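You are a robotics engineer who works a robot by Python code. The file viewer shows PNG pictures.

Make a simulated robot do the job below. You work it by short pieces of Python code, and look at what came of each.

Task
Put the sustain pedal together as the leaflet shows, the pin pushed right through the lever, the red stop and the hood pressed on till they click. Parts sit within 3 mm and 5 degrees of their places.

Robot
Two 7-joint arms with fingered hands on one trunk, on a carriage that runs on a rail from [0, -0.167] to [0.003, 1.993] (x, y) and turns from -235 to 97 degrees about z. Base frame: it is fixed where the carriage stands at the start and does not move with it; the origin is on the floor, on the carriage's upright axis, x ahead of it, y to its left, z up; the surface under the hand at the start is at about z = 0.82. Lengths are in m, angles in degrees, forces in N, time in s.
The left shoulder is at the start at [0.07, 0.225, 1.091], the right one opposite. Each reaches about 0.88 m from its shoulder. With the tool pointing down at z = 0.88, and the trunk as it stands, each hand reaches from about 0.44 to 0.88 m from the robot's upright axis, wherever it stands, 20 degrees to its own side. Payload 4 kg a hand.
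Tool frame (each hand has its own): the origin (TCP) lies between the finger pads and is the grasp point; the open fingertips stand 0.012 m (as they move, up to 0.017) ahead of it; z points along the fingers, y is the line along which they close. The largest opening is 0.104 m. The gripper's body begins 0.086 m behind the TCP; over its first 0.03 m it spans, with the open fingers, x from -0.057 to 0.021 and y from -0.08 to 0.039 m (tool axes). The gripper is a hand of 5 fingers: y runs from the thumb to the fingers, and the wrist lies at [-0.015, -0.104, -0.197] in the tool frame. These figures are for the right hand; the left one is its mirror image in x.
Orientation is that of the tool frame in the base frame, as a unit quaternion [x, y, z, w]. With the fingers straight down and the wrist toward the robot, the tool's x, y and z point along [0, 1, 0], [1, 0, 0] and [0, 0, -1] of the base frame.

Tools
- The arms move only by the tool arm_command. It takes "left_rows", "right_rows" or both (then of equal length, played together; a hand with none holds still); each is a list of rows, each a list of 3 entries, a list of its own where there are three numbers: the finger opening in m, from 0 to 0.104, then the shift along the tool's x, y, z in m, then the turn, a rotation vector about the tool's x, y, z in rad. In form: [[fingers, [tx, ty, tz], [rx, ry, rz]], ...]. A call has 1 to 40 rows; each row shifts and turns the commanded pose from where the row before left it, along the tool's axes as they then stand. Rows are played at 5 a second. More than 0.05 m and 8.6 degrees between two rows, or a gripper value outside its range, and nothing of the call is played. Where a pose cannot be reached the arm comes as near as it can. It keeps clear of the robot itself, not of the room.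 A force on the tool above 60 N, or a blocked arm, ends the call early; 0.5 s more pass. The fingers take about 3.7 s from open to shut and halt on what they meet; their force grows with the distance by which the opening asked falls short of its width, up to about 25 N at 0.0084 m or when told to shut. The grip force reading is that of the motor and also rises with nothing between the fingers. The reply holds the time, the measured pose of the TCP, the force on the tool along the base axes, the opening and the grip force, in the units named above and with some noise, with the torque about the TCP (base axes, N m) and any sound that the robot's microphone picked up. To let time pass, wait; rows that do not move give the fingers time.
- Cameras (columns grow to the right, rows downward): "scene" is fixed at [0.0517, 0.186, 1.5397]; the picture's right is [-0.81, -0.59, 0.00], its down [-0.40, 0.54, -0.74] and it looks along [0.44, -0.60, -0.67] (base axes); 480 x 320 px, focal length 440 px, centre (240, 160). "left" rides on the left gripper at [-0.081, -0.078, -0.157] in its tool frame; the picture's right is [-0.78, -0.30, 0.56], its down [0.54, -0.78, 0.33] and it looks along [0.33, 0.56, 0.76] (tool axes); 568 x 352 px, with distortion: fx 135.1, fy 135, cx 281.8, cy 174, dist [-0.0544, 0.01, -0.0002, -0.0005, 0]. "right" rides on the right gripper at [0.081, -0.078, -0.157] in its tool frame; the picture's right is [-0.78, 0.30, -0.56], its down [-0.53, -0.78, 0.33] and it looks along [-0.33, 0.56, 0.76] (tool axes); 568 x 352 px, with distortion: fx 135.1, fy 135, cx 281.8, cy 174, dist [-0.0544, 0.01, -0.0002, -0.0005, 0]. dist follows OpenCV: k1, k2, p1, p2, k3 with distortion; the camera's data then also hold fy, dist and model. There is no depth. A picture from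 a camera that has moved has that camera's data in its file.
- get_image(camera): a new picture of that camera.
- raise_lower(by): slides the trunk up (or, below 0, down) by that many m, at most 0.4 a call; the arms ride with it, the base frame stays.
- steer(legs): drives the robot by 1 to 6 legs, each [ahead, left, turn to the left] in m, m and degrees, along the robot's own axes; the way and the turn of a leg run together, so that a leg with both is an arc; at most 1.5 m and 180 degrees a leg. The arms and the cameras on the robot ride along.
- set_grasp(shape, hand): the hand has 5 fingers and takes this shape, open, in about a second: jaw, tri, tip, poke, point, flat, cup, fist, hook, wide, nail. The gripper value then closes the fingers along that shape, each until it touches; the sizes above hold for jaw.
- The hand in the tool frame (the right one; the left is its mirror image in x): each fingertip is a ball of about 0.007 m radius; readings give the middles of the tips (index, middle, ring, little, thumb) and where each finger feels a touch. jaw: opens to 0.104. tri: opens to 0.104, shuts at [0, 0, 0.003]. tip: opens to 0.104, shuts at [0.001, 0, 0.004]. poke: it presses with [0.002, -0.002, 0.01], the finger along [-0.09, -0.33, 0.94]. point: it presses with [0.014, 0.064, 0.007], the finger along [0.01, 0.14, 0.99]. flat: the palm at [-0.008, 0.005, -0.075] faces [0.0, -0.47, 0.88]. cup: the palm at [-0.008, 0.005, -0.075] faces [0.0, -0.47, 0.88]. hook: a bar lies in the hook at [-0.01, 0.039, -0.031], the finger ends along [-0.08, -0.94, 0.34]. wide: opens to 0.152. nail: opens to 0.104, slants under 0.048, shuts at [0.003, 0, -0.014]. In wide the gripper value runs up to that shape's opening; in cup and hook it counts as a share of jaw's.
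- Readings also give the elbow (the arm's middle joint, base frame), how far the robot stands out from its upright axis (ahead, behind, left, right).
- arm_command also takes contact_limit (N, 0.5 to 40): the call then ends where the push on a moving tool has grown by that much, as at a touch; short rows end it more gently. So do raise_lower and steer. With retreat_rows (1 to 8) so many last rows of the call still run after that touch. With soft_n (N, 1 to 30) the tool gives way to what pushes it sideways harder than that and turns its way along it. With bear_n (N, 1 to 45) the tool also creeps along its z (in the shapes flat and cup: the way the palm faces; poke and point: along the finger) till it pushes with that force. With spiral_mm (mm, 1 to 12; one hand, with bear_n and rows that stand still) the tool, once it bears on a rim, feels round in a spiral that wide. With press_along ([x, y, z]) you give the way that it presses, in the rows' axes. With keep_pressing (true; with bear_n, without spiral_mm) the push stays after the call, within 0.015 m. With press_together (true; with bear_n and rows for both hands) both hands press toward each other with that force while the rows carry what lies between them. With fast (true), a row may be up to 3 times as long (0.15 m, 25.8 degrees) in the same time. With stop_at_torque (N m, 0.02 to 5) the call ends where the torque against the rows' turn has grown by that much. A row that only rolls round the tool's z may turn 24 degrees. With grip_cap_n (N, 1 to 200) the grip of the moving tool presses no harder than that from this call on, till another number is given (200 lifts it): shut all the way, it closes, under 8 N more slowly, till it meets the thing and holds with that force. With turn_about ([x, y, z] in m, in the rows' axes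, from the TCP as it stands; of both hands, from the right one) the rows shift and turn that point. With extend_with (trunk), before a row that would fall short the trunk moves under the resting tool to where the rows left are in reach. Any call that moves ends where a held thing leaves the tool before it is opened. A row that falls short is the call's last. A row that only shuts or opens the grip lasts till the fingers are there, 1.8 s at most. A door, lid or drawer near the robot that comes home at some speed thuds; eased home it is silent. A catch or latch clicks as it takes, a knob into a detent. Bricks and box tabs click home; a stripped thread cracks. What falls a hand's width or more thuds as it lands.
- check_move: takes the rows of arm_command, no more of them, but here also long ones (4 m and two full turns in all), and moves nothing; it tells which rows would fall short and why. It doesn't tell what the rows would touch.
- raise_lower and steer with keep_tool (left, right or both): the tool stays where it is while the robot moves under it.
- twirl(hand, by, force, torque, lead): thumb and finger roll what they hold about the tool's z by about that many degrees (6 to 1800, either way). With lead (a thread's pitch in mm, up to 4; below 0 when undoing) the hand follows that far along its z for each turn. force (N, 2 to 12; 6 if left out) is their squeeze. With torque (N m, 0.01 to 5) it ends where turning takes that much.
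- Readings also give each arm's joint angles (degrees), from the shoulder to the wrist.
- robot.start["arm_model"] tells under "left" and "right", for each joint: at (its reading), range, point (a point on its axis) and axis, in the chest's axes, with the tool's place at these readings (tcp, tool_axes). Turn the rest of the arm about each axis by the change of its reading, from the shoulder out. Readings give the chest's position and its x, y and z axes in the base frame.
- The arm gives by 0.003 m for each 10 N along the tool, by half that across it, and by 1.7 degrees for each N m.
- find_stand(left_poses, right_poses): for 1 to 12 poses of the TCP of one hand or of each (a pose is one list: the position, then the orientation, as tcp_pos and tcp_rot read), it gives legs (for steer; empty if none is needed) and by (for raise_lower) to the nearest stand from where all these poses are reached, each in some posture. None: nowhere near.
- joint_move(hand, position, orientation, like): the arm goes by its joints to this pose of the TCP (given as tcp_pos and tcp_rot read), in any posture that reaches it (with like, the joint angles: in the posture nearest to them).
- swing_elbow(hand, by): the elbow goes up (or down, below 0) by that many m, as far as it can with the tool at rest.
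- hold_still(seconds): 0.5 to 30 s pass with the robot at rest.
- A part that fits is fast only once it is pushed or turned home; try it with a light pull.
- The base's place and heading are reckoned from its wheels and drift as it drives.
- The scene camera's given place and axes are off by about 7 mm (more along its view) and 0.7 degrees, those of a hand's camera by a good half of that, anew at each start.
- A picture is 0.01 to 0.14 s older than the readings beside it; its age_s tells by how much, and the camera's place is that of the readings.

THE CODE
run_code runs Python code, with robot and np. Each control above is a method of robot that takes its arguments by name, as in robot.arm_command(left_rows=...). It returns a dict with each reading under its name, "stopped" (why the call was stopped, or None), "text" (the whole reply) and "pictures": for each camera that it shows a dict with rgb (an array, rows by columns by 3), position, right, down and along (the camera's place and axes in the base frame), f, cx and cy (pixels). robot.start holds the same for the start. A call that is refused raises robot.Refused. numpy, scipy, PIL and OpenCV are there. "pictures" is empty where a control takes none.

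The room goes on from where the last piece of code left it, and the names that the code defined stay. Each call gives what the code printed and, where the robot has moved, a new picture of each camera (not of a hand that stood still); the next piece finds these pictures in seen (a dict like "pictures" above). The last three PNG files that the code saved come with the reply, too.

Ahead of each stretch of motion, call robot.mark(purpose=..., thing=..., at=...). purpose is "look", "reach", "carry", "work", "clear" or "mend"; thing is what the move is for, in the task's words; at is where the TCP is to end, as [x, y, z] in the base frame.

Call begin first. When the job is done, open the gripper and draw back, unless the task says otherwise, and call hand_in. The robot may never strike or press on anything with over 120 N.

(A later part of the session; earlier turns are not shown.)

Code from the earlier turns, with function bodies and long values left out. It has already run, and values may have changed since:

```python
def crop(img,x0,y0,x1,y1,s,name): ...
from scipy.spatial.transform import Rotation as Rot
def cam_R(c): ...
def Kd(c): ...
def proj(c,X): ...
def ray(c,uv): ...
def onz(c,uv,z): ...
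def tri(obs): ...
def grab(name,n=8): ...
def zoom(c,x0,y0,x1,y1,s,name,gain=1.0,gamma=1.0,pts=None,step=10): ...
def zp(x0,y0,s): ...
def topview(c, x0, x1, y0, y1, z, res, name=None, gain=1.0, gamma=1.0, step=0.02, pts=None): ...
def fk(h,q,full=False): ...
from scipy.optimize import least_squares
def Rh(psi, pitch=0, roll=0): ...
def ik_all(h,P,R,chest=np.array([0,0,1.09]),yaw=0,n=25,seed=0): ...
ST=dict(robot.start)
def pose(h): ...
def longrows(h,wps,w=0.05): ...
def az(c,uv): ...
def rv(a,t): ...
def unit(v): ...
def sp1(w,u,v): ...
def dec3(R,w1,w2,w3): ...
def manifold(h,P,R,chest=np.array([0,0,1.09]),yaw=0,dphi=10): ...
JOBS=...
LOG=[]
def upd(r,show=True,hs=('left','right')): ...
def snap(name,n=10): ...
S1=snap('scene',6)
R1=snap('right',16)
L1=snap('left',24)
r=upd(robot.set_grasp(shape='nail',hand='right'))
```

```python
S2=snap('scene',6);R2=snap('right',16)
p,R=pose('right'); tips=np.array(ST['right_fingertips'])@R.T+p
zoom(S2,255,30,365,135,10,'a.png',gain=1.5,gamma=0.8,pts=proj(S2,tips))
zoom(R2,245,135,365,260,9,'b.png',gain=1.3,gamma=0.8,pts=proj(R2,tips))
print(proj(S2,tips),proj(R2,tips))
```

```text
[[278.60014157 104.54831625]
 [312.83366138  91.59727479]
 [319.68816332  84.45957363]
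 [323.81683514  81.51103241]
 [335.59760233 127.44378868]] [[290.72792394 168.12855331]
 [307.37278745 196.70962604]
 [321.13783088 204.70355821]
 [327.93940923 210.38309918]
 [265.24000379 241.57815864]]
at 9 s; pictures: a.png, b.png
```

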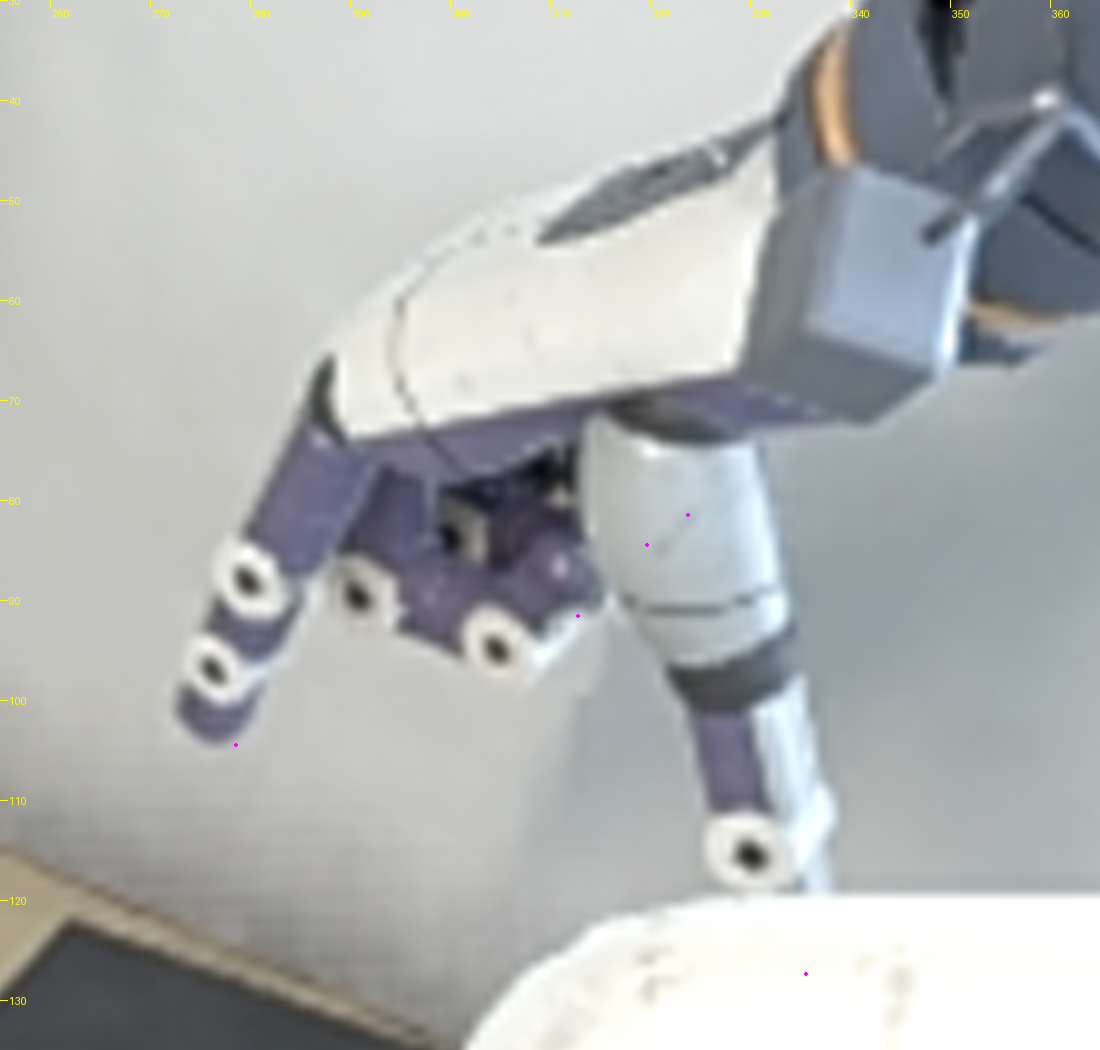

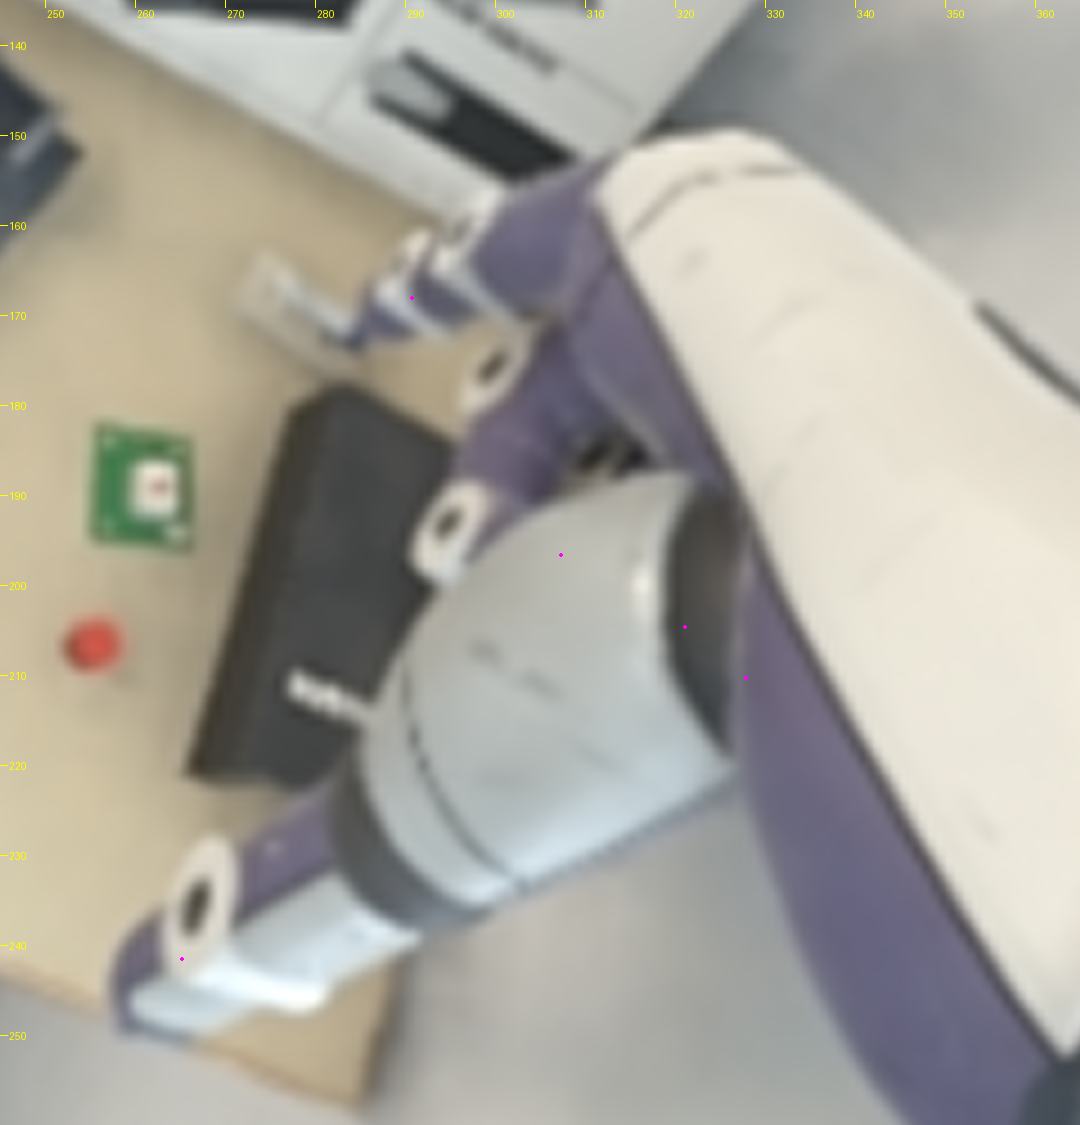

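```python
p,R=pose('right')
def ontoolx(c,uv,x,p,R):
    r=R.T@ray(c,uv); o=R.T@(np.asarray(c['position'])-p); return o+r*(x-o[0])/r[0]
off=np.array([278.6-276.4,104.55-100.8])
for nm,uv,x in [('midPIP',(290.8,89.5),-0.003),('midDIP',(304.7,94.8),-0.003),('midtip',(311,87),-0.009),('idxPIP',(279.7,88),0.01),('idxDIP',(276.2,96.8),0.007),('idxMCP',(289,72),0.008),('ringDIP?',(300.5,83),-0.02),('thumbIP',(330,115.3),0.008),('thumbMCP',(328,98),0.0),('thumbbase',(323,71),0.0),('camlow',(341,72),0.08)]:
    print(nm,ontoolx(S2,np.array(uv)+off,x,p,R).round(4))
im1=zoom(S1,243,152,295,190,20,'a.png',gain=1.3,step=5)
im2=zoom(L1,490,200,566,250,14,'b.png',gain=1.3,step=5)
zoom(L1,400,190,490,270,12,'c.png',gain=1.8,gamma=0.8,step=5)
```

```text
midPIP [-0.003   0.0312 -0.0318]
midDIP [-0.003   0.0029 -0.032 ]
midtip [-0.009  -0.0042 -0.0477]
idxPIP [ 0.01    0.0465 -0.036 ]
idxDIP [ 0.007   0.0542 -0.0124]
idxMCP [ 0.008   0.0319 -0.0728]
ringDIP? [-0.02    0.0222 -0.0399]
thumbIP [ 0.008  -0.0539 -0.0194]
thumbMCP [ 0.     -0.042  -0.0454]
thumbbase [ 0.     -0.0259 -0.0917]
camlow [ 0.08   -0.0874 -0.1518]
at 9 s; pictures: a.png, b.png, c.png
```

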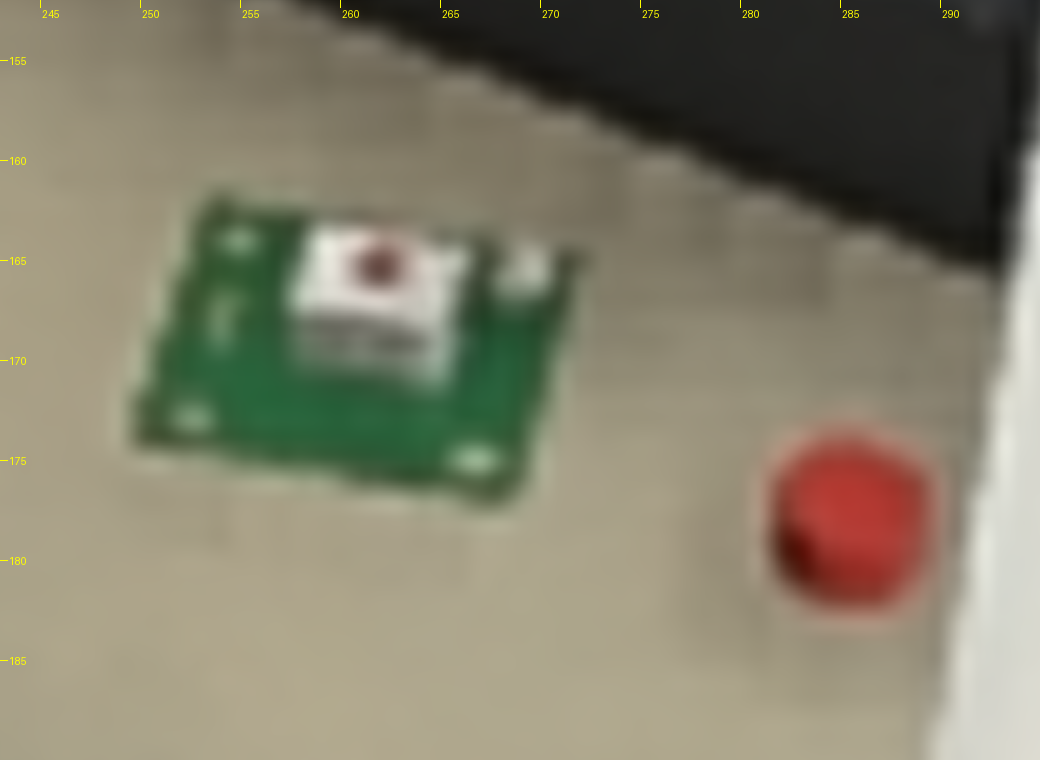

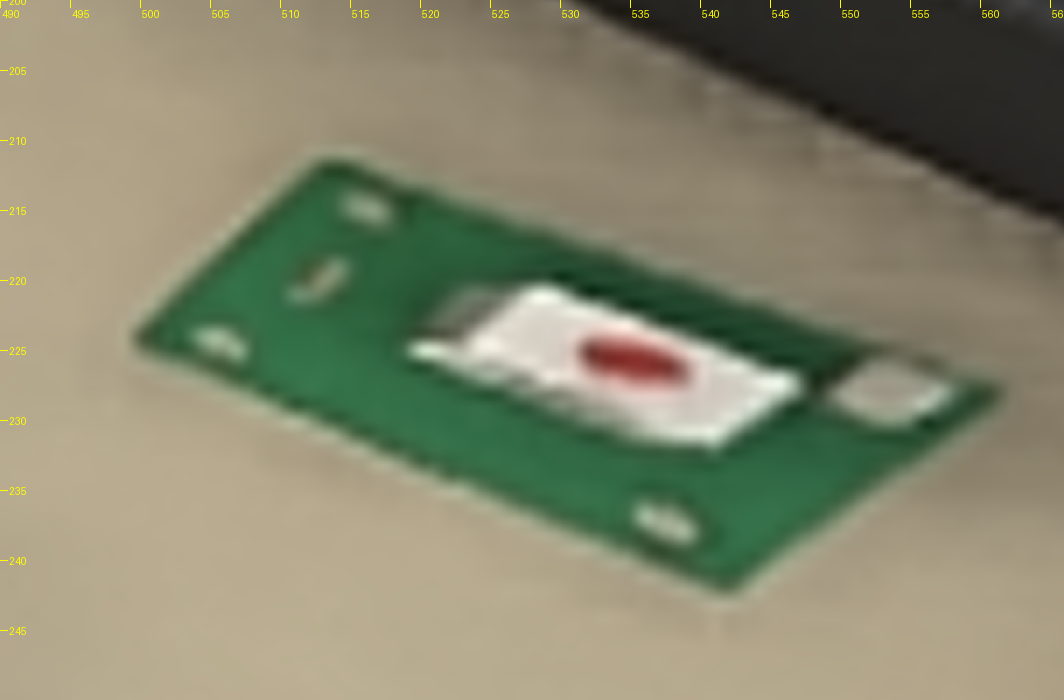

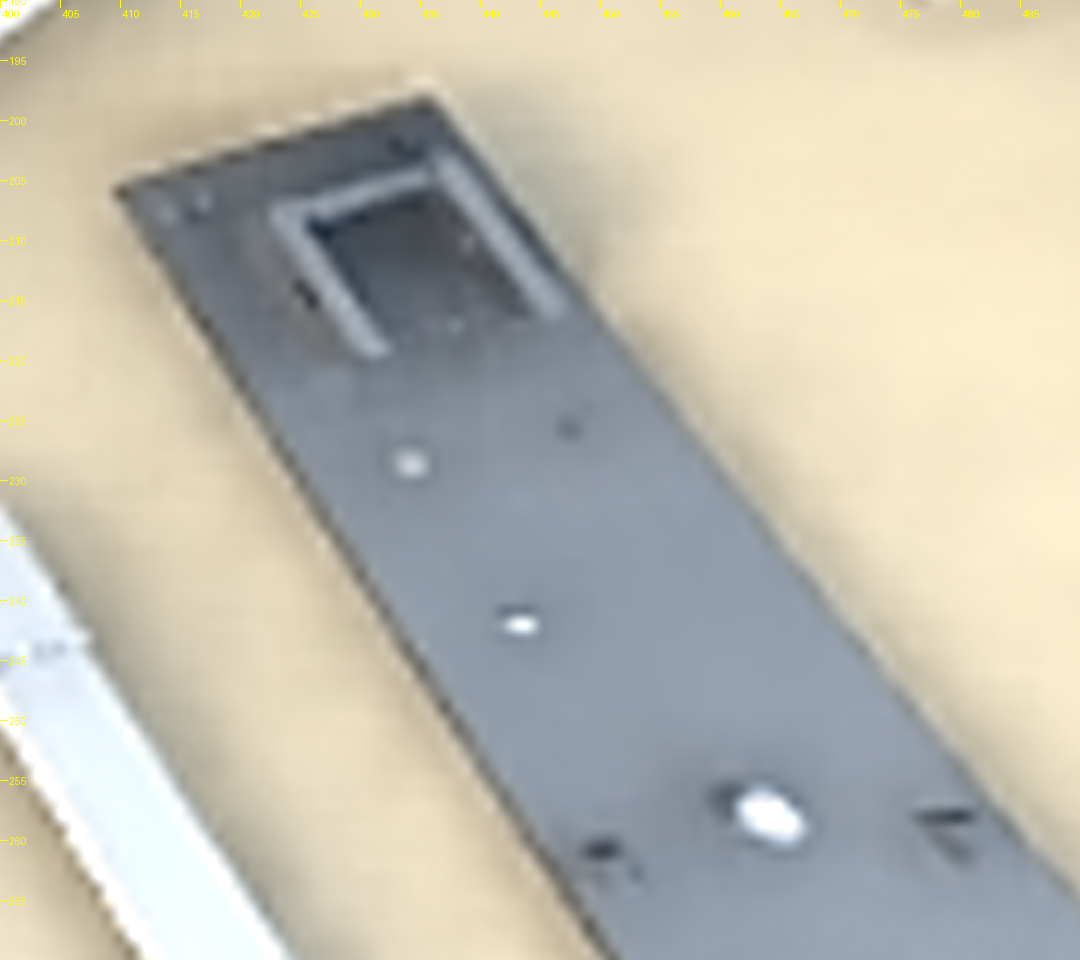

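```python
from scipy.spatial.transform import Slerp
CMD={'right':(np.array([0.3316,-0.3969,1.0705]),pose('right')[1]),'left':(np.array([0.6169,-0.0906,1.2282]),pose('left')[1])}
WID={'right':0.104,'left':0.104}
def path(h,wps,v=0.16,wv=30,blend=0.03,nmin=2,ease=True):
    """wps: list of (pos,R). Rounded polyline, eased; returns list of (p,R)."""
    ps=[CMD[h][0]]+[np.array(p,float) for p,_ in wps]; Rs=[CMD[h][1]]+[R for _,R in wps]
    dur=[max(np.linalg.norm(ps[i+1]-ps[i])/v,np.degrees(Rot.from_matrix(Rs[i].T@Rs[i+1]).magnitude())/wv,1e-4) for i in range(len(wps))]
    T=np.r_[0,np.cumsum(dur)]; sl=Slerp(T,Rot.from_matrix(np.array(Rs))); ps=np.array(ps)
    n=max(nmin,int(np.ceil(T[-1]*5))+(2 if ease else 0))
    wts=np.ones(n)
    if ease and n>=4: wts[0]=wts[-1]=0.3; wts[1]=wts[-2]=0.75
    ts=np.clip(np.cumsum(wts)/wts.sum()*T[-1],0,T[-1]); out=[]
    for t in ts:
        b=min(blend/v,t,T[-1]-t); tt=np.clip(np.linspace(t-b,t+b,9),0,T[-1])
        out.append((np.array([np.interp(tt,T,ps[:,k]).mean() for k in range(3)]),sl(tt).mean().as_matrix()))
    out[-1]=(ps[-1],Rs[-1]); return out
def torows(h,pl,w=None):
    p,R=CMD[h]; rows=[]
    ws=[WID[h] if w is None else w]*len(pl) if not isinstance(w,(list,tuple,np.ndarray)) else list(w)+[w[-1]]*(len(pl)-len(w))
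    for (P,R2),wi in zip(pl,ws):
        rows.append([float(wi),(R.T@(P-p)).tolist(),Rot.from_matrix(R.T@R2).as_rotvec().tolist()]); p,R=P,R2
    return rows
def brief(r,hs):
    print('t',r['time'],'stopped:',r['stopped'])
    for h in hs:
        p,R=pose(h); print(' ',h,'pos',p,'d(mm)',((p-CMD[h][0])*1000).round(1),'drot',np.degrees(Rot.from_matrix(R@CMD[h][1].T).as_rotvec()).round(2),'F',r[h+'_force'],'T',r[h+'_ft_torque'],'w',r[h+'_width'],'gf',r[h+'_finger_force'])
        print('    idx',r[h+'_fingertips'][0],'th',r[h+'_fingertips'][4],'q',r[h+'_joint angles'],'elbow',r[h+'_elbow'],'chest z',r['chest position'][2])
    std=('time','trunk travel','robot x','stands out','chest ')+tuple(a+'_'+b+':' for a in('left','right') for b in ('tcp_pos','tcp_rot','force','ft_torque','width','finger_force','shape','fingertips','joint angles','elbow'))
    for l in r['text'].split('\n'):
        if not l.startswith(std): print('  >>',l)
def play(plans,ws={},**kw):
    n=max(len(v) for v in plans.values()); args={}
    for h,pl in plans.items():
        pl=pl+[pl[-1]]*(n-len(pl)); args[h+'_rows']=torows(h,pl,ws.get(h))
    r=upd(robot.arm_command(**args,**kw),False)
    for h,pl in plans.items(): CMD[h]=pl[-1]; WID[h]=args[h+'_rows'][-1][0]
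    brief(r,list(plans))
    LOG[-1]['cmd']=dict(CMD)
    if r['stopped'] or any(k in kw for k in('bear_n','soft_n')):
        for h in plans: CMD[h]=(pose(h)[0],CMD[h][1] if np.degrees(Rot.from_matrix(pose(h)[1]@CMD[h][1].T).magnitude())<0.7 else pose(h)[1])
    return r
def go(h,wps,w=None,v=0.16,wv=30,blend=0.03,nmin=2,hold=0,ease=True,check=True,**kw):
    pl=path(h,wps,v,wv,blend,nmin,ease); pl+= [pl[-1]]*hold
    if check:
        t=robot.check_move(**{h+'_rows':torows(h,pl,w)})['text']
        if 'every row is in reach' not in t: print('NOT MOVED:',t); return None
    return play({h:pl},{h:w},**kw)
robot.mark(purpose='reach',thing='switch board',at=[0.445,-0.441,0.875])
r=upd(robot.set_grasp(shape='tip',hand='right'),False); print(r['right_fingertips'])
r=go('right',[([0.445,-0.441,0.875],Rh(22))],w=0.032,v=0.12)
R3=snap('right',16);S3=snap('scene',4)
zoom(R3,170,110,350,270,6,'a.png',gain=1.2)
```

```text
[[-0.0008, 0.0577, 0.0023], [-0.0098, -0.0043, -0.0476], [-0.0247, -0.0073, -0.055], [-0.0364, -0.0079, -0.0625], [-0.0004, -0.0593, 0.0022]]
t 12.8 stopped: None
  right pos [ 0.444  -0.4431  0.8747] d(mm) [-1.  -2.1 -0.3] drot [-0.06  0.32 -0.08] F [-0.7, 0.3, 0.2] T [0.01, 0.0, 0.01] w 0.032 gf 0.1
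    idx [-0.0005, 0.0225, 0.0034] th [-0.0001, -0.0239, 0.003] q [-63.0, 134.3, 46.7, 92.2, 124.4, -32.1, -23.7] elbow [0.0545, -0.5226, 1.1926] chest z 1.0909
  >> right joints allow a turn about the tool's z of: [20.0, -40.0]
at 13 s; pictures: scene, right, a.png
```

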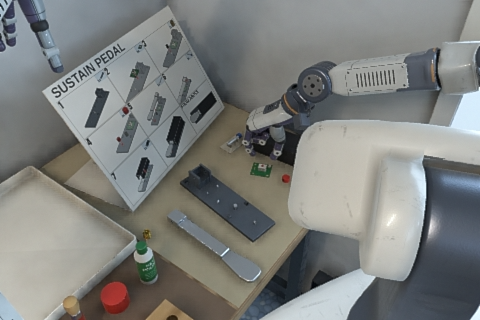

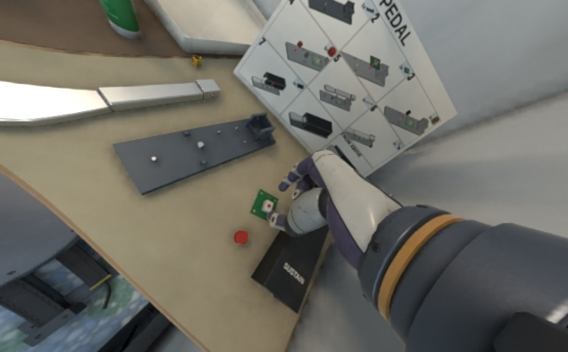

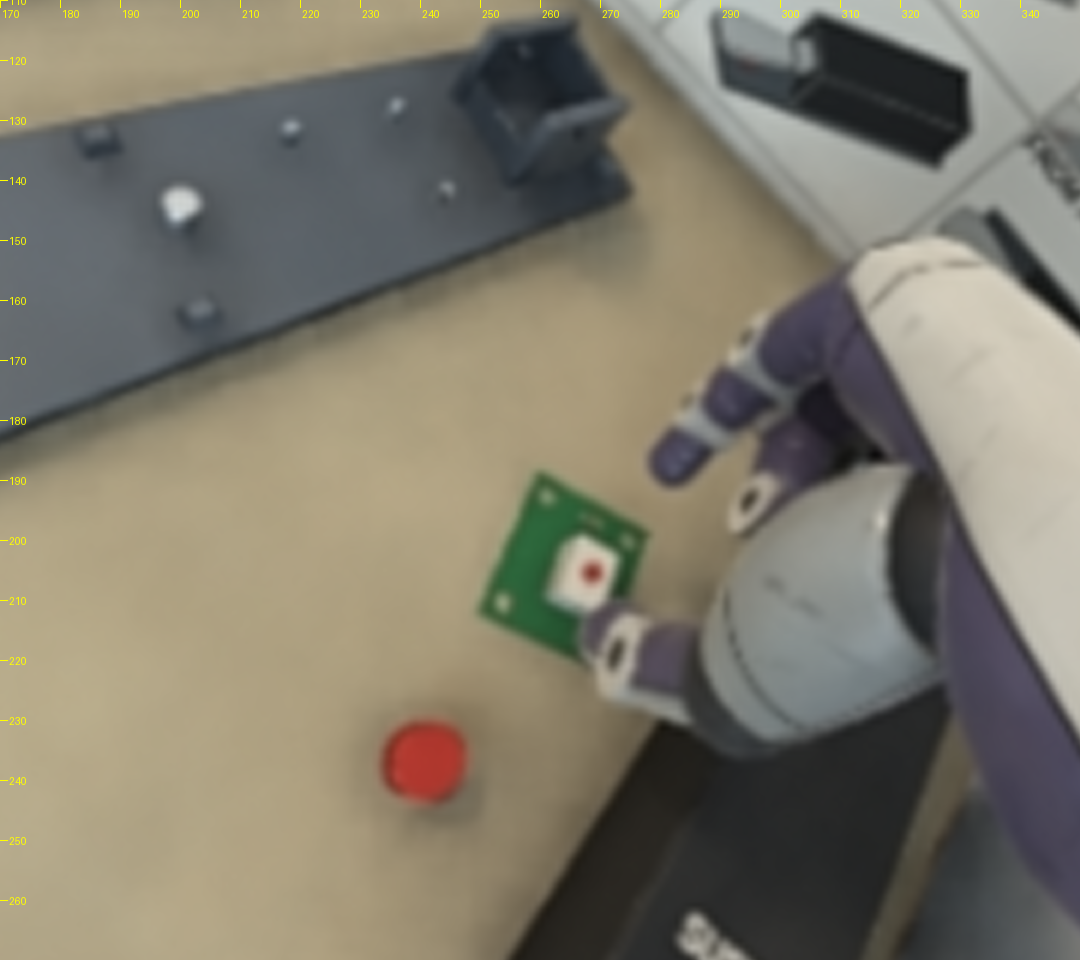

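```python
zoom(R3,100,100,290,205,7,'a.png',gain=1.5,gamma=0.85)
zoom(R3,228,175,300,250,14,'b.png',gain=1.3,step=5)
zoom(R3,170,0,470,190,4.5,'c.png',gain=1.3)
print(R3['position'],R3['tcp'][0],R3['tcp'][1].T@(R3['position']-R3['tcp'][0]))
for c in (R1,R2,R3): print(c['tcp'][1].T@(c['position']-c['tcp'][0]), (cam_R(c)@c['tcp'][1]).round(4).tolist())
ch=np.array([0,0.021,1.091])
for nm,h,P,psi in JOBS+[('springpickR','right',[0.52,-0.145,0.83],20),('springplaceR','right',[0.42,-0.305,0.84],10),('leverR','right',[0.41,-0.205,0.83],87),('leverplR','right',[0.44,-0.31,0.86],81.5)]:
    if h!='right': continue
    o=[x for x in manifold(h,P,Rh(psi),ch,-27,5) if x[1][5]<0 and x[1][1]>90]
    print(nm,psi,sum(x[0]>0 for x in o),o[0] if o else None)
```

```text
[ 0.3419 -0.3971  1.0341] [ 0.444  -0.4431  0.8747] [ 0.08096197 -0.07842855 -0.15888012]
[ 0.08065611 -0.0789     -0.15702879] [[-0.7752, 0.2961, -0.5579], [-0.5352, -0.7772, 0.3311], [-0.3356, 0.5553, 0.761]]
[ 0.08041413 -0.07912842 -0.15692842] [[-0.7744, 0.2982, -0.5581], [-0.5373, -0.7756, 0.3311], [-0.3341, 0.5563, 0.7609]]
[ 0.08096197 -0.07842855 -0.15888012] [[-0.7766, 0.2935, -0.5575], [-0.5337, -0.7767, 0.3345], [-0.3348, 0.5573, 0.7598]]
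boardpick 22 4 (4.6, array([-60., 142.,  31.,  92., 148., -20., -42.]), array([ 0.09, -0.5 ,  1.21]))
boardplace -8.5 0 (-3.6, array([-70., 149.,  54., 107.,  60., -44.,  75.]), array([ 0.14, -0.49,  1.18]))
stoppick 10 6 (13.1, array([-52., 134.,  25., 107., 102., -14.,   8.]), array([ 0.03, -0.52,  1.23]))
stopplace 20 5 (8.6, array([-57., 138.,  38., 124.,  60., -23.,  52.]), array([ 0.06, -0.51,  1.22]))
pinpick 0 0 (-5.4, array([-71., 152.,  44.,  67., 125., -28.,  -4.]), array([ 0.16, -0.48,  1.17]))
pinins -8.5 0 (-6.1, array([-70., 153.,  55.,  91.,  74., -39.,  58.]), array([ 0.16, -0.47,  1.18]))
hoodpick -85 0 (-1.9, array([-67., 149.,  46.,  87.,  76., -73., 116.]), array([ 0.14, -0.48,  1.19]))
hoodplace -98.5 0 None
springpickR 20 0 None
springplaceR 10 2 (2.9, array([-62., 144.,  44., 116.,  62., -29.,  61.]), array([ 0.1 , -0.5 ,  1.21]))
leverR 87 0 None
leverplR 81.5 0 (-5.0, array([-71., 150.,  53.,  83., 152., -57., -86.]), array([ 0.15, -0.48,  1.18]))
at 13 s; pictures: a.png, b.png, c.png
```

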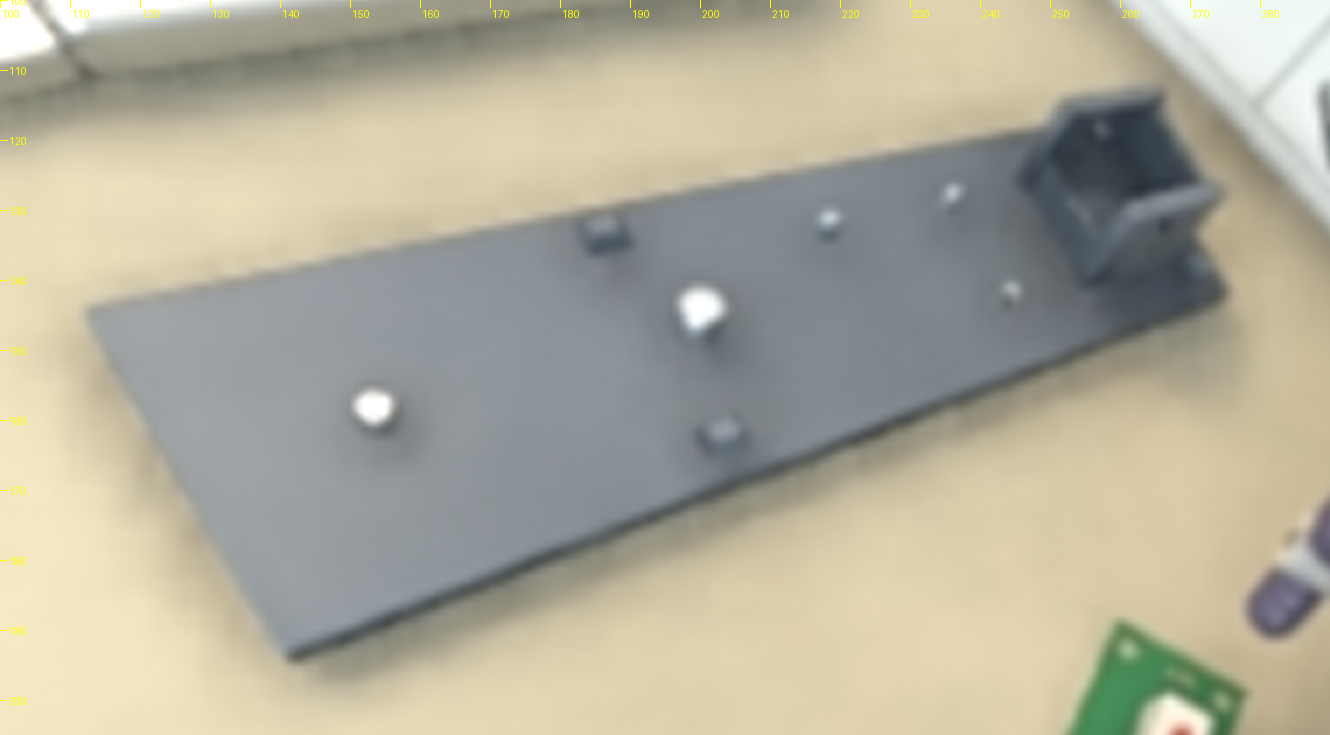

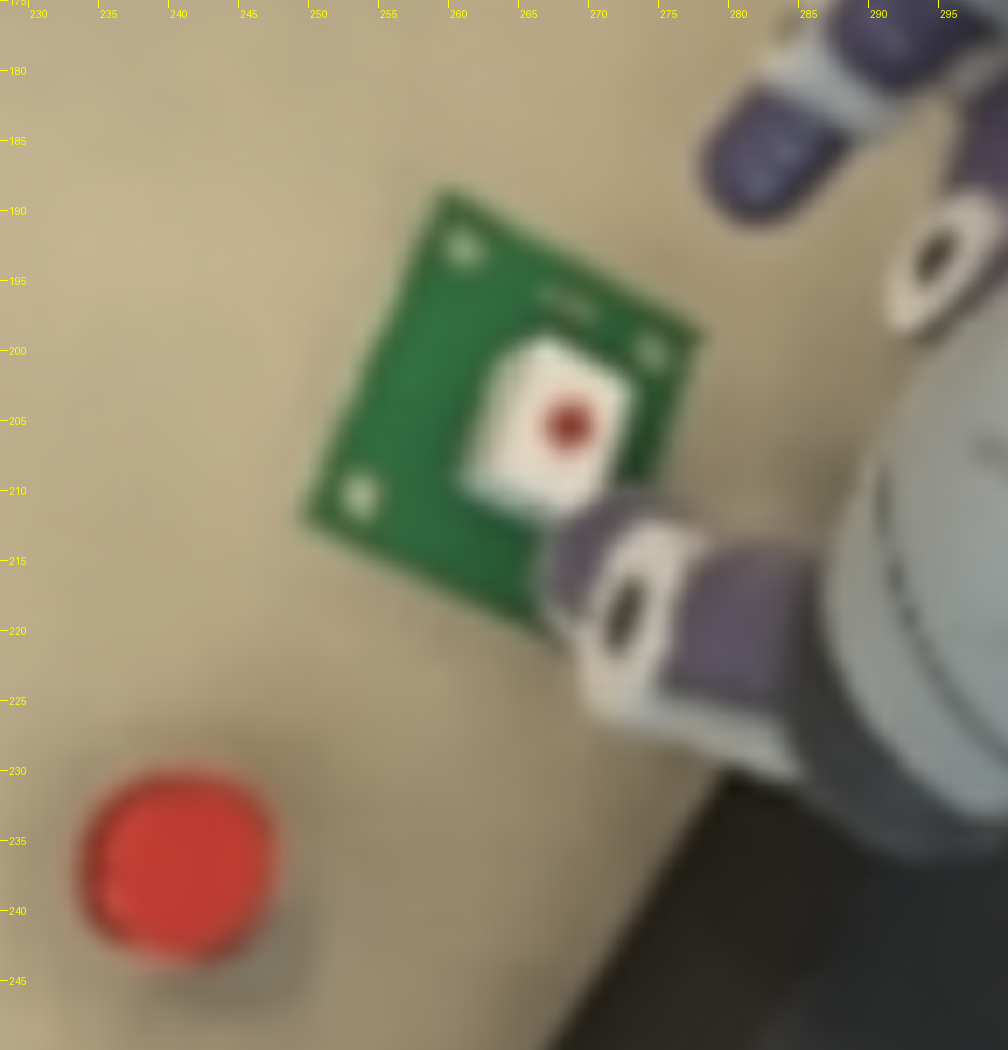

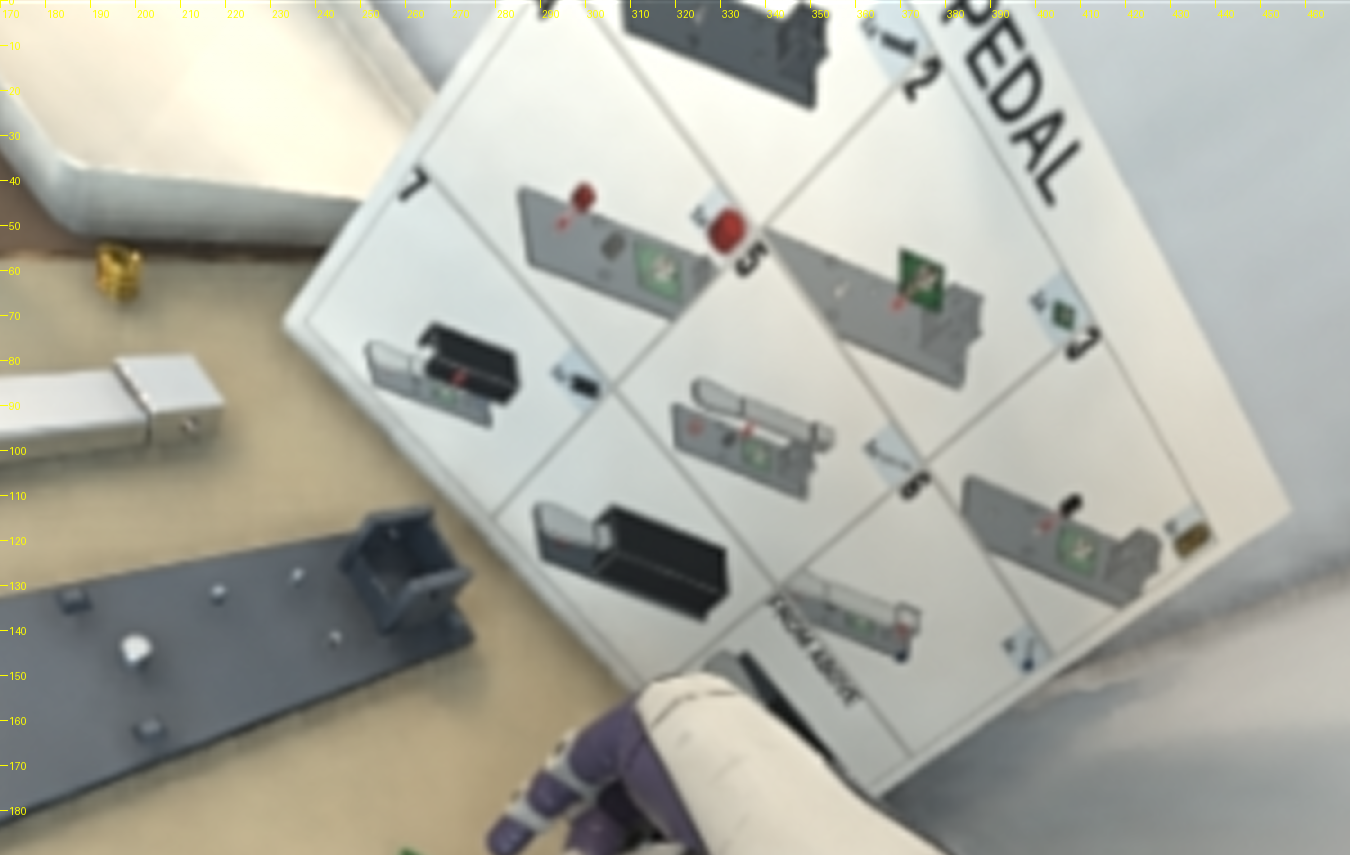

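```python
CH=np.array([0.0002,0.0211,1.0909]); RC=rv([0,0,1],np.radians(-26.93))
def fkw(h,q):
    p,R,pts=fk(h,q,True); return RC@p+CH,RC@R,pts@RC.T+CH
q0=np.array(ST['right_joint angles']); print(fkw('right',q0)[0])
print(robot.check_move(right_rows=longrows('right',[([0.473,-0.315,0.88],Rh(-8.5)),([0.473,-0.315,0.84],Rh(-8.5))],0.032))['text'])
print(robot.check_move(right_rows=longrows('right',[([0.553,-0.49,0.85],Rh(0)),([0.535,-0.35,0.86],Rh(-8.5))],0.032))['text'])
A_=[x for x in manifold('right',[0.445,-0.441,0.875],Rh(22),CH,-26.93,10) if x[1][5]<0 and x[1][1]<90 and x[0]>10]
for x in A_: print(x)
def simj(h,qa,qb,n=11):
    for s in np.linspace(0,1,n):
        p,R,pts=fkw(h,qa+(qb-qa)*s); print('%.1f'%s,'tcp',p.round(3),'z',R[:,2].round(2),'elb',pts[3].round(3),'wr',pts[5].round(3))
```

```text
[ 0.44542379 -0.44334764  0.87602686]
right hand would fall short: row 2 (row 2: joint 1, 2 at its end (1 is at the shoulder); short by 0.041 m and 0.0 degrees; another posture of the arm reaches the last pose; with extend_with the robot looks for a place from which the rows are in reach)
right fingertips at the last pose, as now bent (base frame): [[0.497, -0.317, 0.837], [0.469, -0.322, 0.887], [0.463, -0.338, 0.895], [0.46, -0.349, 0.902], [0.45, -0.311, 0.837]]
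right hand would fall short: row 1, 2 (row 1: joint 1, 2 at its end (1 is at the shoulder); short by 0.04 m and 7.0 degrees; another posture of the arm reaches the last pose; with extend_with the robot looks for a place from which the rows are in reach)
right fingertips at the last pose, as now bent (base frame): [[0.559, -0.352, 0.857], [0.53, -0.357, 0.908], [0.525, -0.373, 0.916], [0.522, -0.384, 0.923], [0.512, -0.345, 0.858]]
(51.3, array([ 84.,  53., -85.,  93.,  94., -54., -12.]), array([ 0.04, -0.54,  1.07]))
(51.3, array([ 73.,  52., -69.,  93.,  87., -61., -12.]), array([ 0.04, -0.54,  1.03]))
(46.1, array([ 63.,  48., -55.,  93.,  81., -69., -13.]), array([ 0.04, -0.53,  0.99]))
(45.3, array([  96.,   53., -102.,   93.,  101.,  -47.,  -13.]), array([ 0.04, -0.54,  1.11]))
(38.8, array([ 56.,  44., -42.,  93.,  75., -76., -14.]), array([ 0.05, -0.51,  0.96]))
(31.8, array([ 50.,  38., -31.,  93.,  68., -83., -17.]), array([ 0.07, -0.49,  0.93]))
(29.8, array([ 107.,   51., -117.,   93.,  110.,  -40.,  -16.]), array([ 0.05, -0.54,  1.15]))
(25.0, array([ 46.,  32., -22.,  93.,  62., -90., -20.]), array([ 0.08, -0.47,  0.9 ]))
(18.7, array([ 44.,  25., -14.,  93.,  55., -96., -24.]), array([ 0.1 , -0.44,  0.88]))
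(16.0, array([ 116.,   47., -131.,   93.,  121.,  -33.,  -22.]), array([ 0.05, -0.52,  1.18]))
(12.9, array([  43.,   18.,   -6.,   93.,   47., -102.,  -29.]), array([ 0.12, -0.41,  0.87]))
at 13 s; pictures: scene
```

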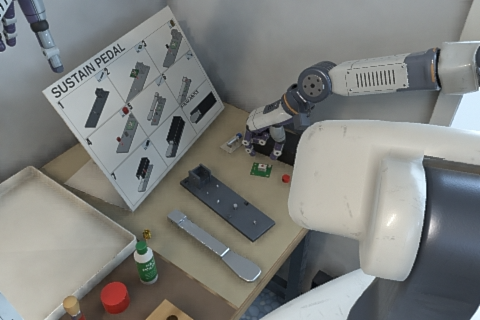

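```python
for qb in ([73,52,-69,93,87,-61,-12],[56,44,-42,93,75,-76,-14]):
    print(qb); simj('right',q0,np.array(qb,float))
from scipy.optimize import minimize
HP=np.array([[0,0.03,0.01],[0,-0.03,0.01],[-0.058,0.04,-0.025],[-0.058,0,-0.025],[0.024,0.05,-0.03],[-0.058,-0.08,-0.116],[0.1,-0.09,-0.15]])
def pathinfo(qa,qb,n=13):
    o=[]
    for s in np.linspace(0,1,n):
        p,R,pts=fkw('right',qa+(qb-qa)*s); hp=HP@R.T+p; o.append(np.r_[p,hp[:,1].min(),hp[:,2].min(),pts[5][1],R[2,2]])
    return np.array(o)
qb=np.array([63,48,-55,93,81,-69,-13.])
def cost(qm):
    a=np.vstack([pathinfo(q0,qm),pathinfo(qm,qb)])
    L=np.linalg.norm(np.diff(a[:,:3],axis=0),axis=1).sum()
    zmin=0.875+np.minimum(0.04,0.5*np.linalg.norm(a[:,:2]-a[0,:2],axis=1))
    return L+20*np.clip(zmin-0.002-a[:,2],0,1).sum()+20*np.clip(-0.52-a[:,3],0,1).sum()+20*np.clip(-0.51-a[:,5],0,1).sum()+2*(1+a[:,6]).mean()+0.01*np.clip(qm[3]-135,0,99)+1e-5*((qm-(q0+qb)/2)**2).sum()
s=minimize(cost,(q0+qb)/2+np.array([0,0,0,20,0,0,0]),method='Powell',options={'maxfev':1500})
qm=s.x.round(0); print(qm,s.fun); simj('right',q0,qm,7); simj('right',qm,qb,7)
```

```text
[73, 52, -69, 93, 87, -61, -12]
0.0 tcp [ 0.445 -0.443  0.876] z [-0.  0. -1.] elb [ 0.058 -0.522  1.191] wr [ 0.355 -0.496  1.074]
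0.1 tcp [ 0.392 -0.551  0.915] z [-0.   -0.11 -0.99] elb [-0.009 -0.527  1.215] wr [ 0.293 -0.565  1.116]
0.2 tcp [ 0.325 -0.628  0.938] z [-0.01 -0.15 -0.99] elb [-0.074 -0.527  1.215] wr [ 0.224 -0.617  1.137]
0.3 tcp [ 0.264 -0.672  0.937] z [-0.01 -0.13 -0.99] elb [-0.128 -0.524  1.193] wr [ 0.16  -0.652  1.134]
0.4 tcp [ 0.224 -0.687  0.914] z [ 0.01 -0.06 -1.  ] elb [-0.164 -0.522  1.154] wr [ 0.117 -0.67   1.11 ]
0.5 tcp [ 0.216 -0.678  0.88 ] z [ 0.04  0.02 -1.  ] elb [-0.177 -0.522  1.107] wr [ 0.103 -0.675  1.073]
0.6 tcp [ 0.239 -0.648  0.848] z [ 0.06  0.11 -0.99] elb [-0.166 -0.526  1.061] wr [ 0.122 -0.665  1.038]
0.7 tcp [ 0.286 -0.605  0.83 ] z [ 0.07  0.17 -0.98] elb [-0.133 -0.532  1.024] wr [ 0.168 -0.643  1.016]
0.8 tcp [ 0.343 -0.551  0.829] z [ 0.05  0.18 -0.98] elb [-0.083 -0.538  1.004] wr [ 0.23  -0.606  1.014]
0.9 tcp [ 0.399 -0.494  0.847] z [ 0.03  0.13 -0.99] elb [-0.023 -0.541  1.007] wr [ 0.296 -0.556  1.035]
1.0 tcp [ 0.446 -0.441  0.876] z [ 0.01 -0.   -1.  ] elb [ 0.037 -0.538  1.032] wr [ 0.353 -0.494  1.073]
[56, 44, -42, 93, 75, -76, -14]
0.0 tcp [ 0.445 -0.443  0.876] z [-0.  0. -1.] elb [ 0.058 -0.522  1.191] wr [ 0.355 -0.496  1.074]
0.1 tcp [ 0.392 -0.547  0.914] z [-0.01 -0.11 -0.99] elb [-0.01  -0.53   1.208] wr [ 0.295 -0.564  1.115]
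0.2 tcp [ 0.327 -0.621  0.935] z [-0.02 -0.15 -0.99] elb [-0.074 -0.531  1.203] wr [ 0.228 -0.614  1.136]
0.3 tcp [ 0.266 -0.665  0.935] z [-0.03 -0.13 -0.99] elb [-0.127 -0.529  1.177] wr [ 0.168 -0.649  1.135]
0.4 tcp [ 0.224 -0.682  0.913] z [-0.03 -0.08 -1.  ] elb [-0.162 -0.526  1.136] wr [ 0.124 -0.668  1.113]
0.5 tcp [ 0.21  -0.676  0.88 ] z [-0.01 -0.01 -1.  ] elb [-0.176 -0.523  1.085] wr [ 0.107 -0.673  1.079]
0.6 tcp [ 0.226 -0.652  0.847] z [ 0.    0.07 -1.  ] elb [-0.165 -0.522  1.034] wr [ 0.121 -0.666  1.044]
0.7 tcp [ 0.269 -0.612  0.826] z [ 0.01  0.13 -0.99] elb [-0.132 -0.523  0.989] wr [ 0.162 -0.646  1.02 ]
0.8 tcp [ 0.326 -0.561  0.824] z [ 0.    0.14 -0.99] elb [-0.081 -0.523  0.96 ] wr [ 0.222 -0.612  1.015]
0.9 tcp [ 0.388 -0.503  0.842] z [-0.    0.11 -0.99] elb [-0.016 -0.52   0.949] wr [ 0.29  -0.561  1.034]
1.0 tcp [ 0.445 -0.44   0.877] z [ 0.    0.01 -1.  ] elb [ 0.053 -0.512  0.961] wr [ 0.353 -0.494  1.074]
[ 74.  99.  -6. 163. 103. -92.  76.] 1.8669880422340144
0.0 tcp [ 0.445 -0.443  0.876] z [-0.  0. -1.] elb [ 0.058 -0.522  1.191] wr [ 0.355 -0.496  1.074]
0.2 tcp [ 0.379 -0.446  0.975] z [-0.06 -0.   -1.  ] elb [-0.019 -0.512  1.25 ] wr [ 0.292 -0.484  1.178]
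0.3 tcp [ 0.302 -0.433  1.04 ] z [-0.09  0.01 -1.  ] elb [-0.101 -0.495  1.268] wr [ 0.216 -0.455  1.245]
0.5 tcp [ 0.232 -0.407  1.073] z [-0.07  0.03 -1.  ] elb [-0.172 -0.481  1.251] wr [ 0.14  -0.413  1.277]
0.7 tcp [ 0.176 -0.379  1.08 ] z [-0.01  0.01 -1.  ] elb [-0.22  -0.474  1.21 ] wr [ 0.073 -0.364  1.279]
0.8 tcp [ 0.139 -0.357  1.073] z [ 0.1  -0.05 -0.99] elb [-0.238 -0.478  1.162] wr [ 0.02  -0.314  1.257]
1.0 tcp [ 0.121 -0.348  1.061] z [ 0.26 -0.17 -0.95] elb [-0.23  -0.491  1.124] wr [-0.019 -0.268  1.216]
0.0 tcp [ 0.121 -0.348  1.061] z [ 0.26 -0.17 -0.95] elb [-0.23  -0.491  1.124] wr [-0.019 -0.268  1.216]
0.2 tcp [ 0.166 -0.352  1.088] z [ 0.24 -0.04 -0.97] elb [-0.186 -0.518  1.109] wr [ 0.019 -0.319  1.253]
0.3 tcp [ 0.219 -0.372  1.096] z [ 0.21  0.06 -0.98] elb [-0.14  -0.537  1.09 ] wr [ 0.074 -0.376  1.266]
0.5 tcp [ 0.28  -0.397  1.078] z [ 0.17  0.11 -0.98] elb [-0.092 -0.547  1.068] wr [ 0.143 -0.428  1.252]
0.7 tcp [ 0.342 -0.419  1.031] z [ 0.12  0.12 -0.99] elb [-0.044 -0.548  1.044] wr [ 0.218 -0.468  1.21 ]
0.8 tcp [ 0.4   -0.432  0.959] z [ 0.05  0.09 -0.99] elb [ 0.002 -0.541  1.018] wr [ 0.292 -0.489  1.146]
1.0 tcp [ 0.444 -0.433  0.868] z [-0.01  0.01 -1.  ] elb [ 0.046 -0.526  0.992] wr [ 0.356 -0.489  1.067]
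at 13 s; pictures: none, as the robot has not moved
```

```python
def cost2(x,show=False):
    qm=x[:7]
    a=np.vstack([pathinfo(q0,qm,9),pathinfo(qm,qb,9)])
    zmin=0.872+np.minimum(0.04,0.4*np.linalg.norm(a[:,:2]-a[0,:2],axis=1))
    return np.r_[np.diff(a[:,:3],axis=0).ravel()*2,10*np.clip(zmin-a[:,2],0,1),10*np.clip(-0.53-a[:,3],0,1),10*np.clip(-0.52-a[:,5],0,1),2*(1+a[:,6]),0.001*(qm-(q0+qb)/2)]
qb=np.array([73,52,-69,93,87,-61,-12.])
s=least_squares(cost2,np.array([10,90,10,130,100,-60,20.]),bounds=([-50,60,-100,60,0,-105,-100],[100,120,100,134,150,-10,100]))
qm=s.x.round(0); print(qm,s.cost); simj('right',q0,qm,7); simj('right',qm,qb,7)
for a in (pathinfo(q0,qm),pathinfo(qm,qb)): print('min hand y',a[:,3].min(),'min hand z',a[:,4].min(),'min wrist y',a[:,5].min())
print(fkw('right',qm)[1].round(2))
```

```text
[ -6.  86.  29. 134. 130. -79. -49.] 0.09042236503742922
0.0 tcp [ 0.445 -0.443  0.876] z [-0.  0. -1.] elb [ 0.058 -0.522  1.191] wr [ 0.355 -0.496  1.074]
0.2 tcp [ 0.389 -0.455  0.914] z [-0.03 -0.01 -1.  ] elb [-0.    -0.53   1.205] wr [ 0.307 -0.511  1.115]
0.3 tcp [ 0.333 -0.451  0.944] z [-0.04 -0.01 -1.  ] elb [-0.056 -0.532  1.204] wr [ 0.259 -0.515  1.146]
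0.5 tcp [ 0.282 -0.433  0.966] z [-0.03  0.   -1.  ] elb [-0.105 -0.531  1.188] wr [ 0.214 -0.509  1.166]
0.7 tcp [ 0.235 -0.407  0.981] z [-0.01  0.01 -1.  ] elb [-0.144 -0.528  1.159] wr [ 0.174 -0.494  1.178]
0.8 tcp [ 0.194 -0.375  0.989] z [ 0.03  0.02 -1.  ] elb [-0.17  -0.524  1.12 ] wr [ 0.14  -0.473  1.183]
1.0 tcp [ 0.159 -0.343  0.992] z [ 0.1   0.01 -1.  ] elb [-0.179 -0.521  1.075] wr [ 0.113 -0.446  1.185]
0.0 tcp [ 0.159 -0.343  0.992] z [ 0.1   0.01 -1.  ] elb [-0.179 -0.521  1.075] wr [ 0.113 -0.446  1.185]
0.2 tcp [ 0.2   -0.378  0.979] z [ 0.13  0.09 -0.99] elb [-0.168 -0.522  1.041] wr [ 0.127 -0.487  1.16 ]
0.3 tcp [ 0.245 -0.404  0.959] z [ 0.13  0.15 -0.98] elb [-0.143 -0.526  1.012] wr [ 0.155 -0.516  1.131]
0.5 tcp [ 0.294 -0.418  0.935] z [ 0.12  0.2  -0.97] elb [-0.105 -0.531  0.994] wr [ 0.197 -0.529  1.103]
0.7 tcp [ 0.347 -0.424  0.91 ] z [ 0.09  0.19 -0.98] elb [-0.059 -0.536  0.991] wr [ 0.248 -0.526  1.083]
0.8 tcp [ 0.398 -0.428  0.889] z [ 0.05  0.13 -0.99] elb [-0.01  -0.539  1.003] wr [ 0.302 -0.512  1.072]
1.0 tcp [ 0.446 -0.441  0.876] z [ 0.01 -0.   -1.  ] elb [ 0.037 -0.538  1.032] wr [ 0.353 -0.494  1.073]
min hand y -0.5418193192056869 min hand z 0.865948258152507 min wrist y -0.5145337589013663
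min hand y -0.5352029522556417 min hand z 0.8658639434726073 min wrist y -0.5290893816061935
[[-0.92  0.38  0.1 ]
 [ 0.38  0.92  0.01]
 [-0.09  0.05 -1.  ]]
at 13 s; pictures: none, as the robot has not moved
```

```python
qm=np.array([-6,86,27,133,122,-77,-25.])
for a in (pathinfo(q0,qm),pathinfo(qm,qb)): print('min hand y',a[:,3].min(),'min hand z',a[:,4].min(),'min wrist y',a[:,5].min())
pm,Rm,_=fkw('right',qm); print(pm,Rm.round(2))
robot.mark(purpose='mend',thing='arm posture for the switch board',at=pm.round(3).tolist())
r=upd(robot.joint_move(hand='right',position=pm.tolist(),orientation=Rot.from_matrix(Rm).as_quat().tolist(),like=qm.tolist()),False)
CMD['right']=(pm,Rm); brief(r,['right'])
R4=snap('right',16)
qn=np.array(ST['right_joint angles']); a=pathinfo(qn,qb); print('next: min hand y',a[:,3].min(),'min hand z',a[:,4].min(),'min wrist y',a[:,5].min())
```

```text
min hand y -0.5457093311137486 min hand z 0.865948258152507 min wrist y -0.5175449720413776
min hand y -0.5388379664422194 min hand z 0.8658639434726073 min wrist y -0.530170228523646
[ 0.16833818 -0.35772465  0.9810697 ] [[-0.7   0.71 -0.07]
 [ 0.71  0.7   0.06]
 [ 0.09 -0.01 -1.  ]]
t 15.3 stopped: None
  right pos [ 0.1686 -0.3579  0.9815] d(mm) [ 0.3 -0.2  0.4] drot [-0.14 -0.13 -0.2 ] F [-0.6, 0.3, 0.1] T [0.01, 0.0, -0.01] w 0.032 gf 0.0
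    idx [-0.0005, 0.0225, 0.0034] th [-0.0001, -0.0239, 0.003] q [-12.9, 86.7, 33.8, 133.1, 122.2, -76.3, -25.1] elbow [-0.1818, -0.5213, 1.0769] chest z 1.0915
next: min hand y -0.5433279265625603 min hand z 0.8658639434726073 min wrist y -0.5348018562114946
at 15 s; pictures: scene, right
```

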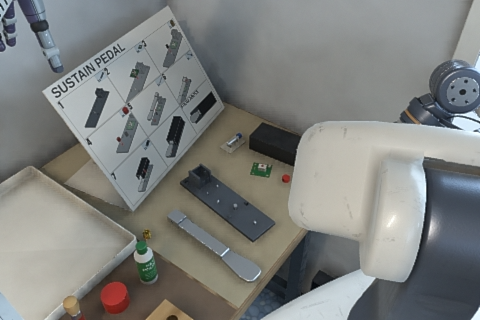

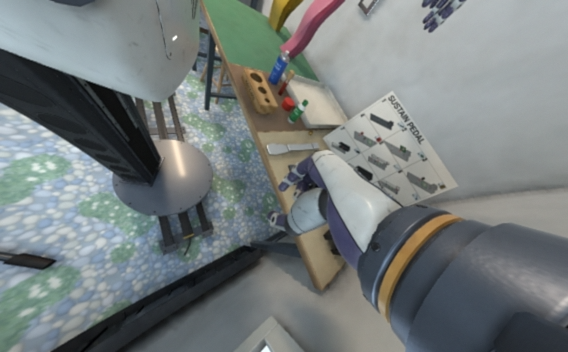

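```python
Pg=np.array([0.445,-0.441,0.876])
robot.mark(purpose='reach',thing='switch board',at=Pg.tolist())
r=upd(robot.joint_move(hand='right',position=Pg.tolist(),orientation=Rot.from_matrix(Rh(22)).as_quat().tolist(),like=qb.tolist()),False)
CMD['right']=(Pg,Rh(22)); brief(r,['right'])
R5=snap('right',20); S5=snap('scene',4)
print(R5['position'],R5['tcp'][1].T@(R5['position']-R5['tcp'][0]))
zoom(R5,0,40,340,352,4,'a.png',gain=1.2)
zoom(R4,240,80,470,300,5,'b.png',gain=1.2)
```

```text
t 18.6 stopped: None
  right pos [ 0.4449 -0.4411  0.8759] d(mm) [-0.1 -0.1 -0.1] drot [-0.03  0.16  0.17] F [0.4, -0.5, 0.3] T [-0.01, 0.03, 0.02] w 0.032 gf 0.1
    idx [-0.0005, 0.0225, 0.0034] th [-0.0001, -0.0239, 0.003] q [71.1, 51.1, -66.1, 92.5, 86.0, -63.1, -12.3] elbow [0.0394, -0.5354, 1.0239] chest z 1.0905
[ 0.342  -0.3946  1.0336] [ 0.08198455 -0.07817556 -0.15743908]
at 19 s; pictures: scene, right, a.png, b.png
```

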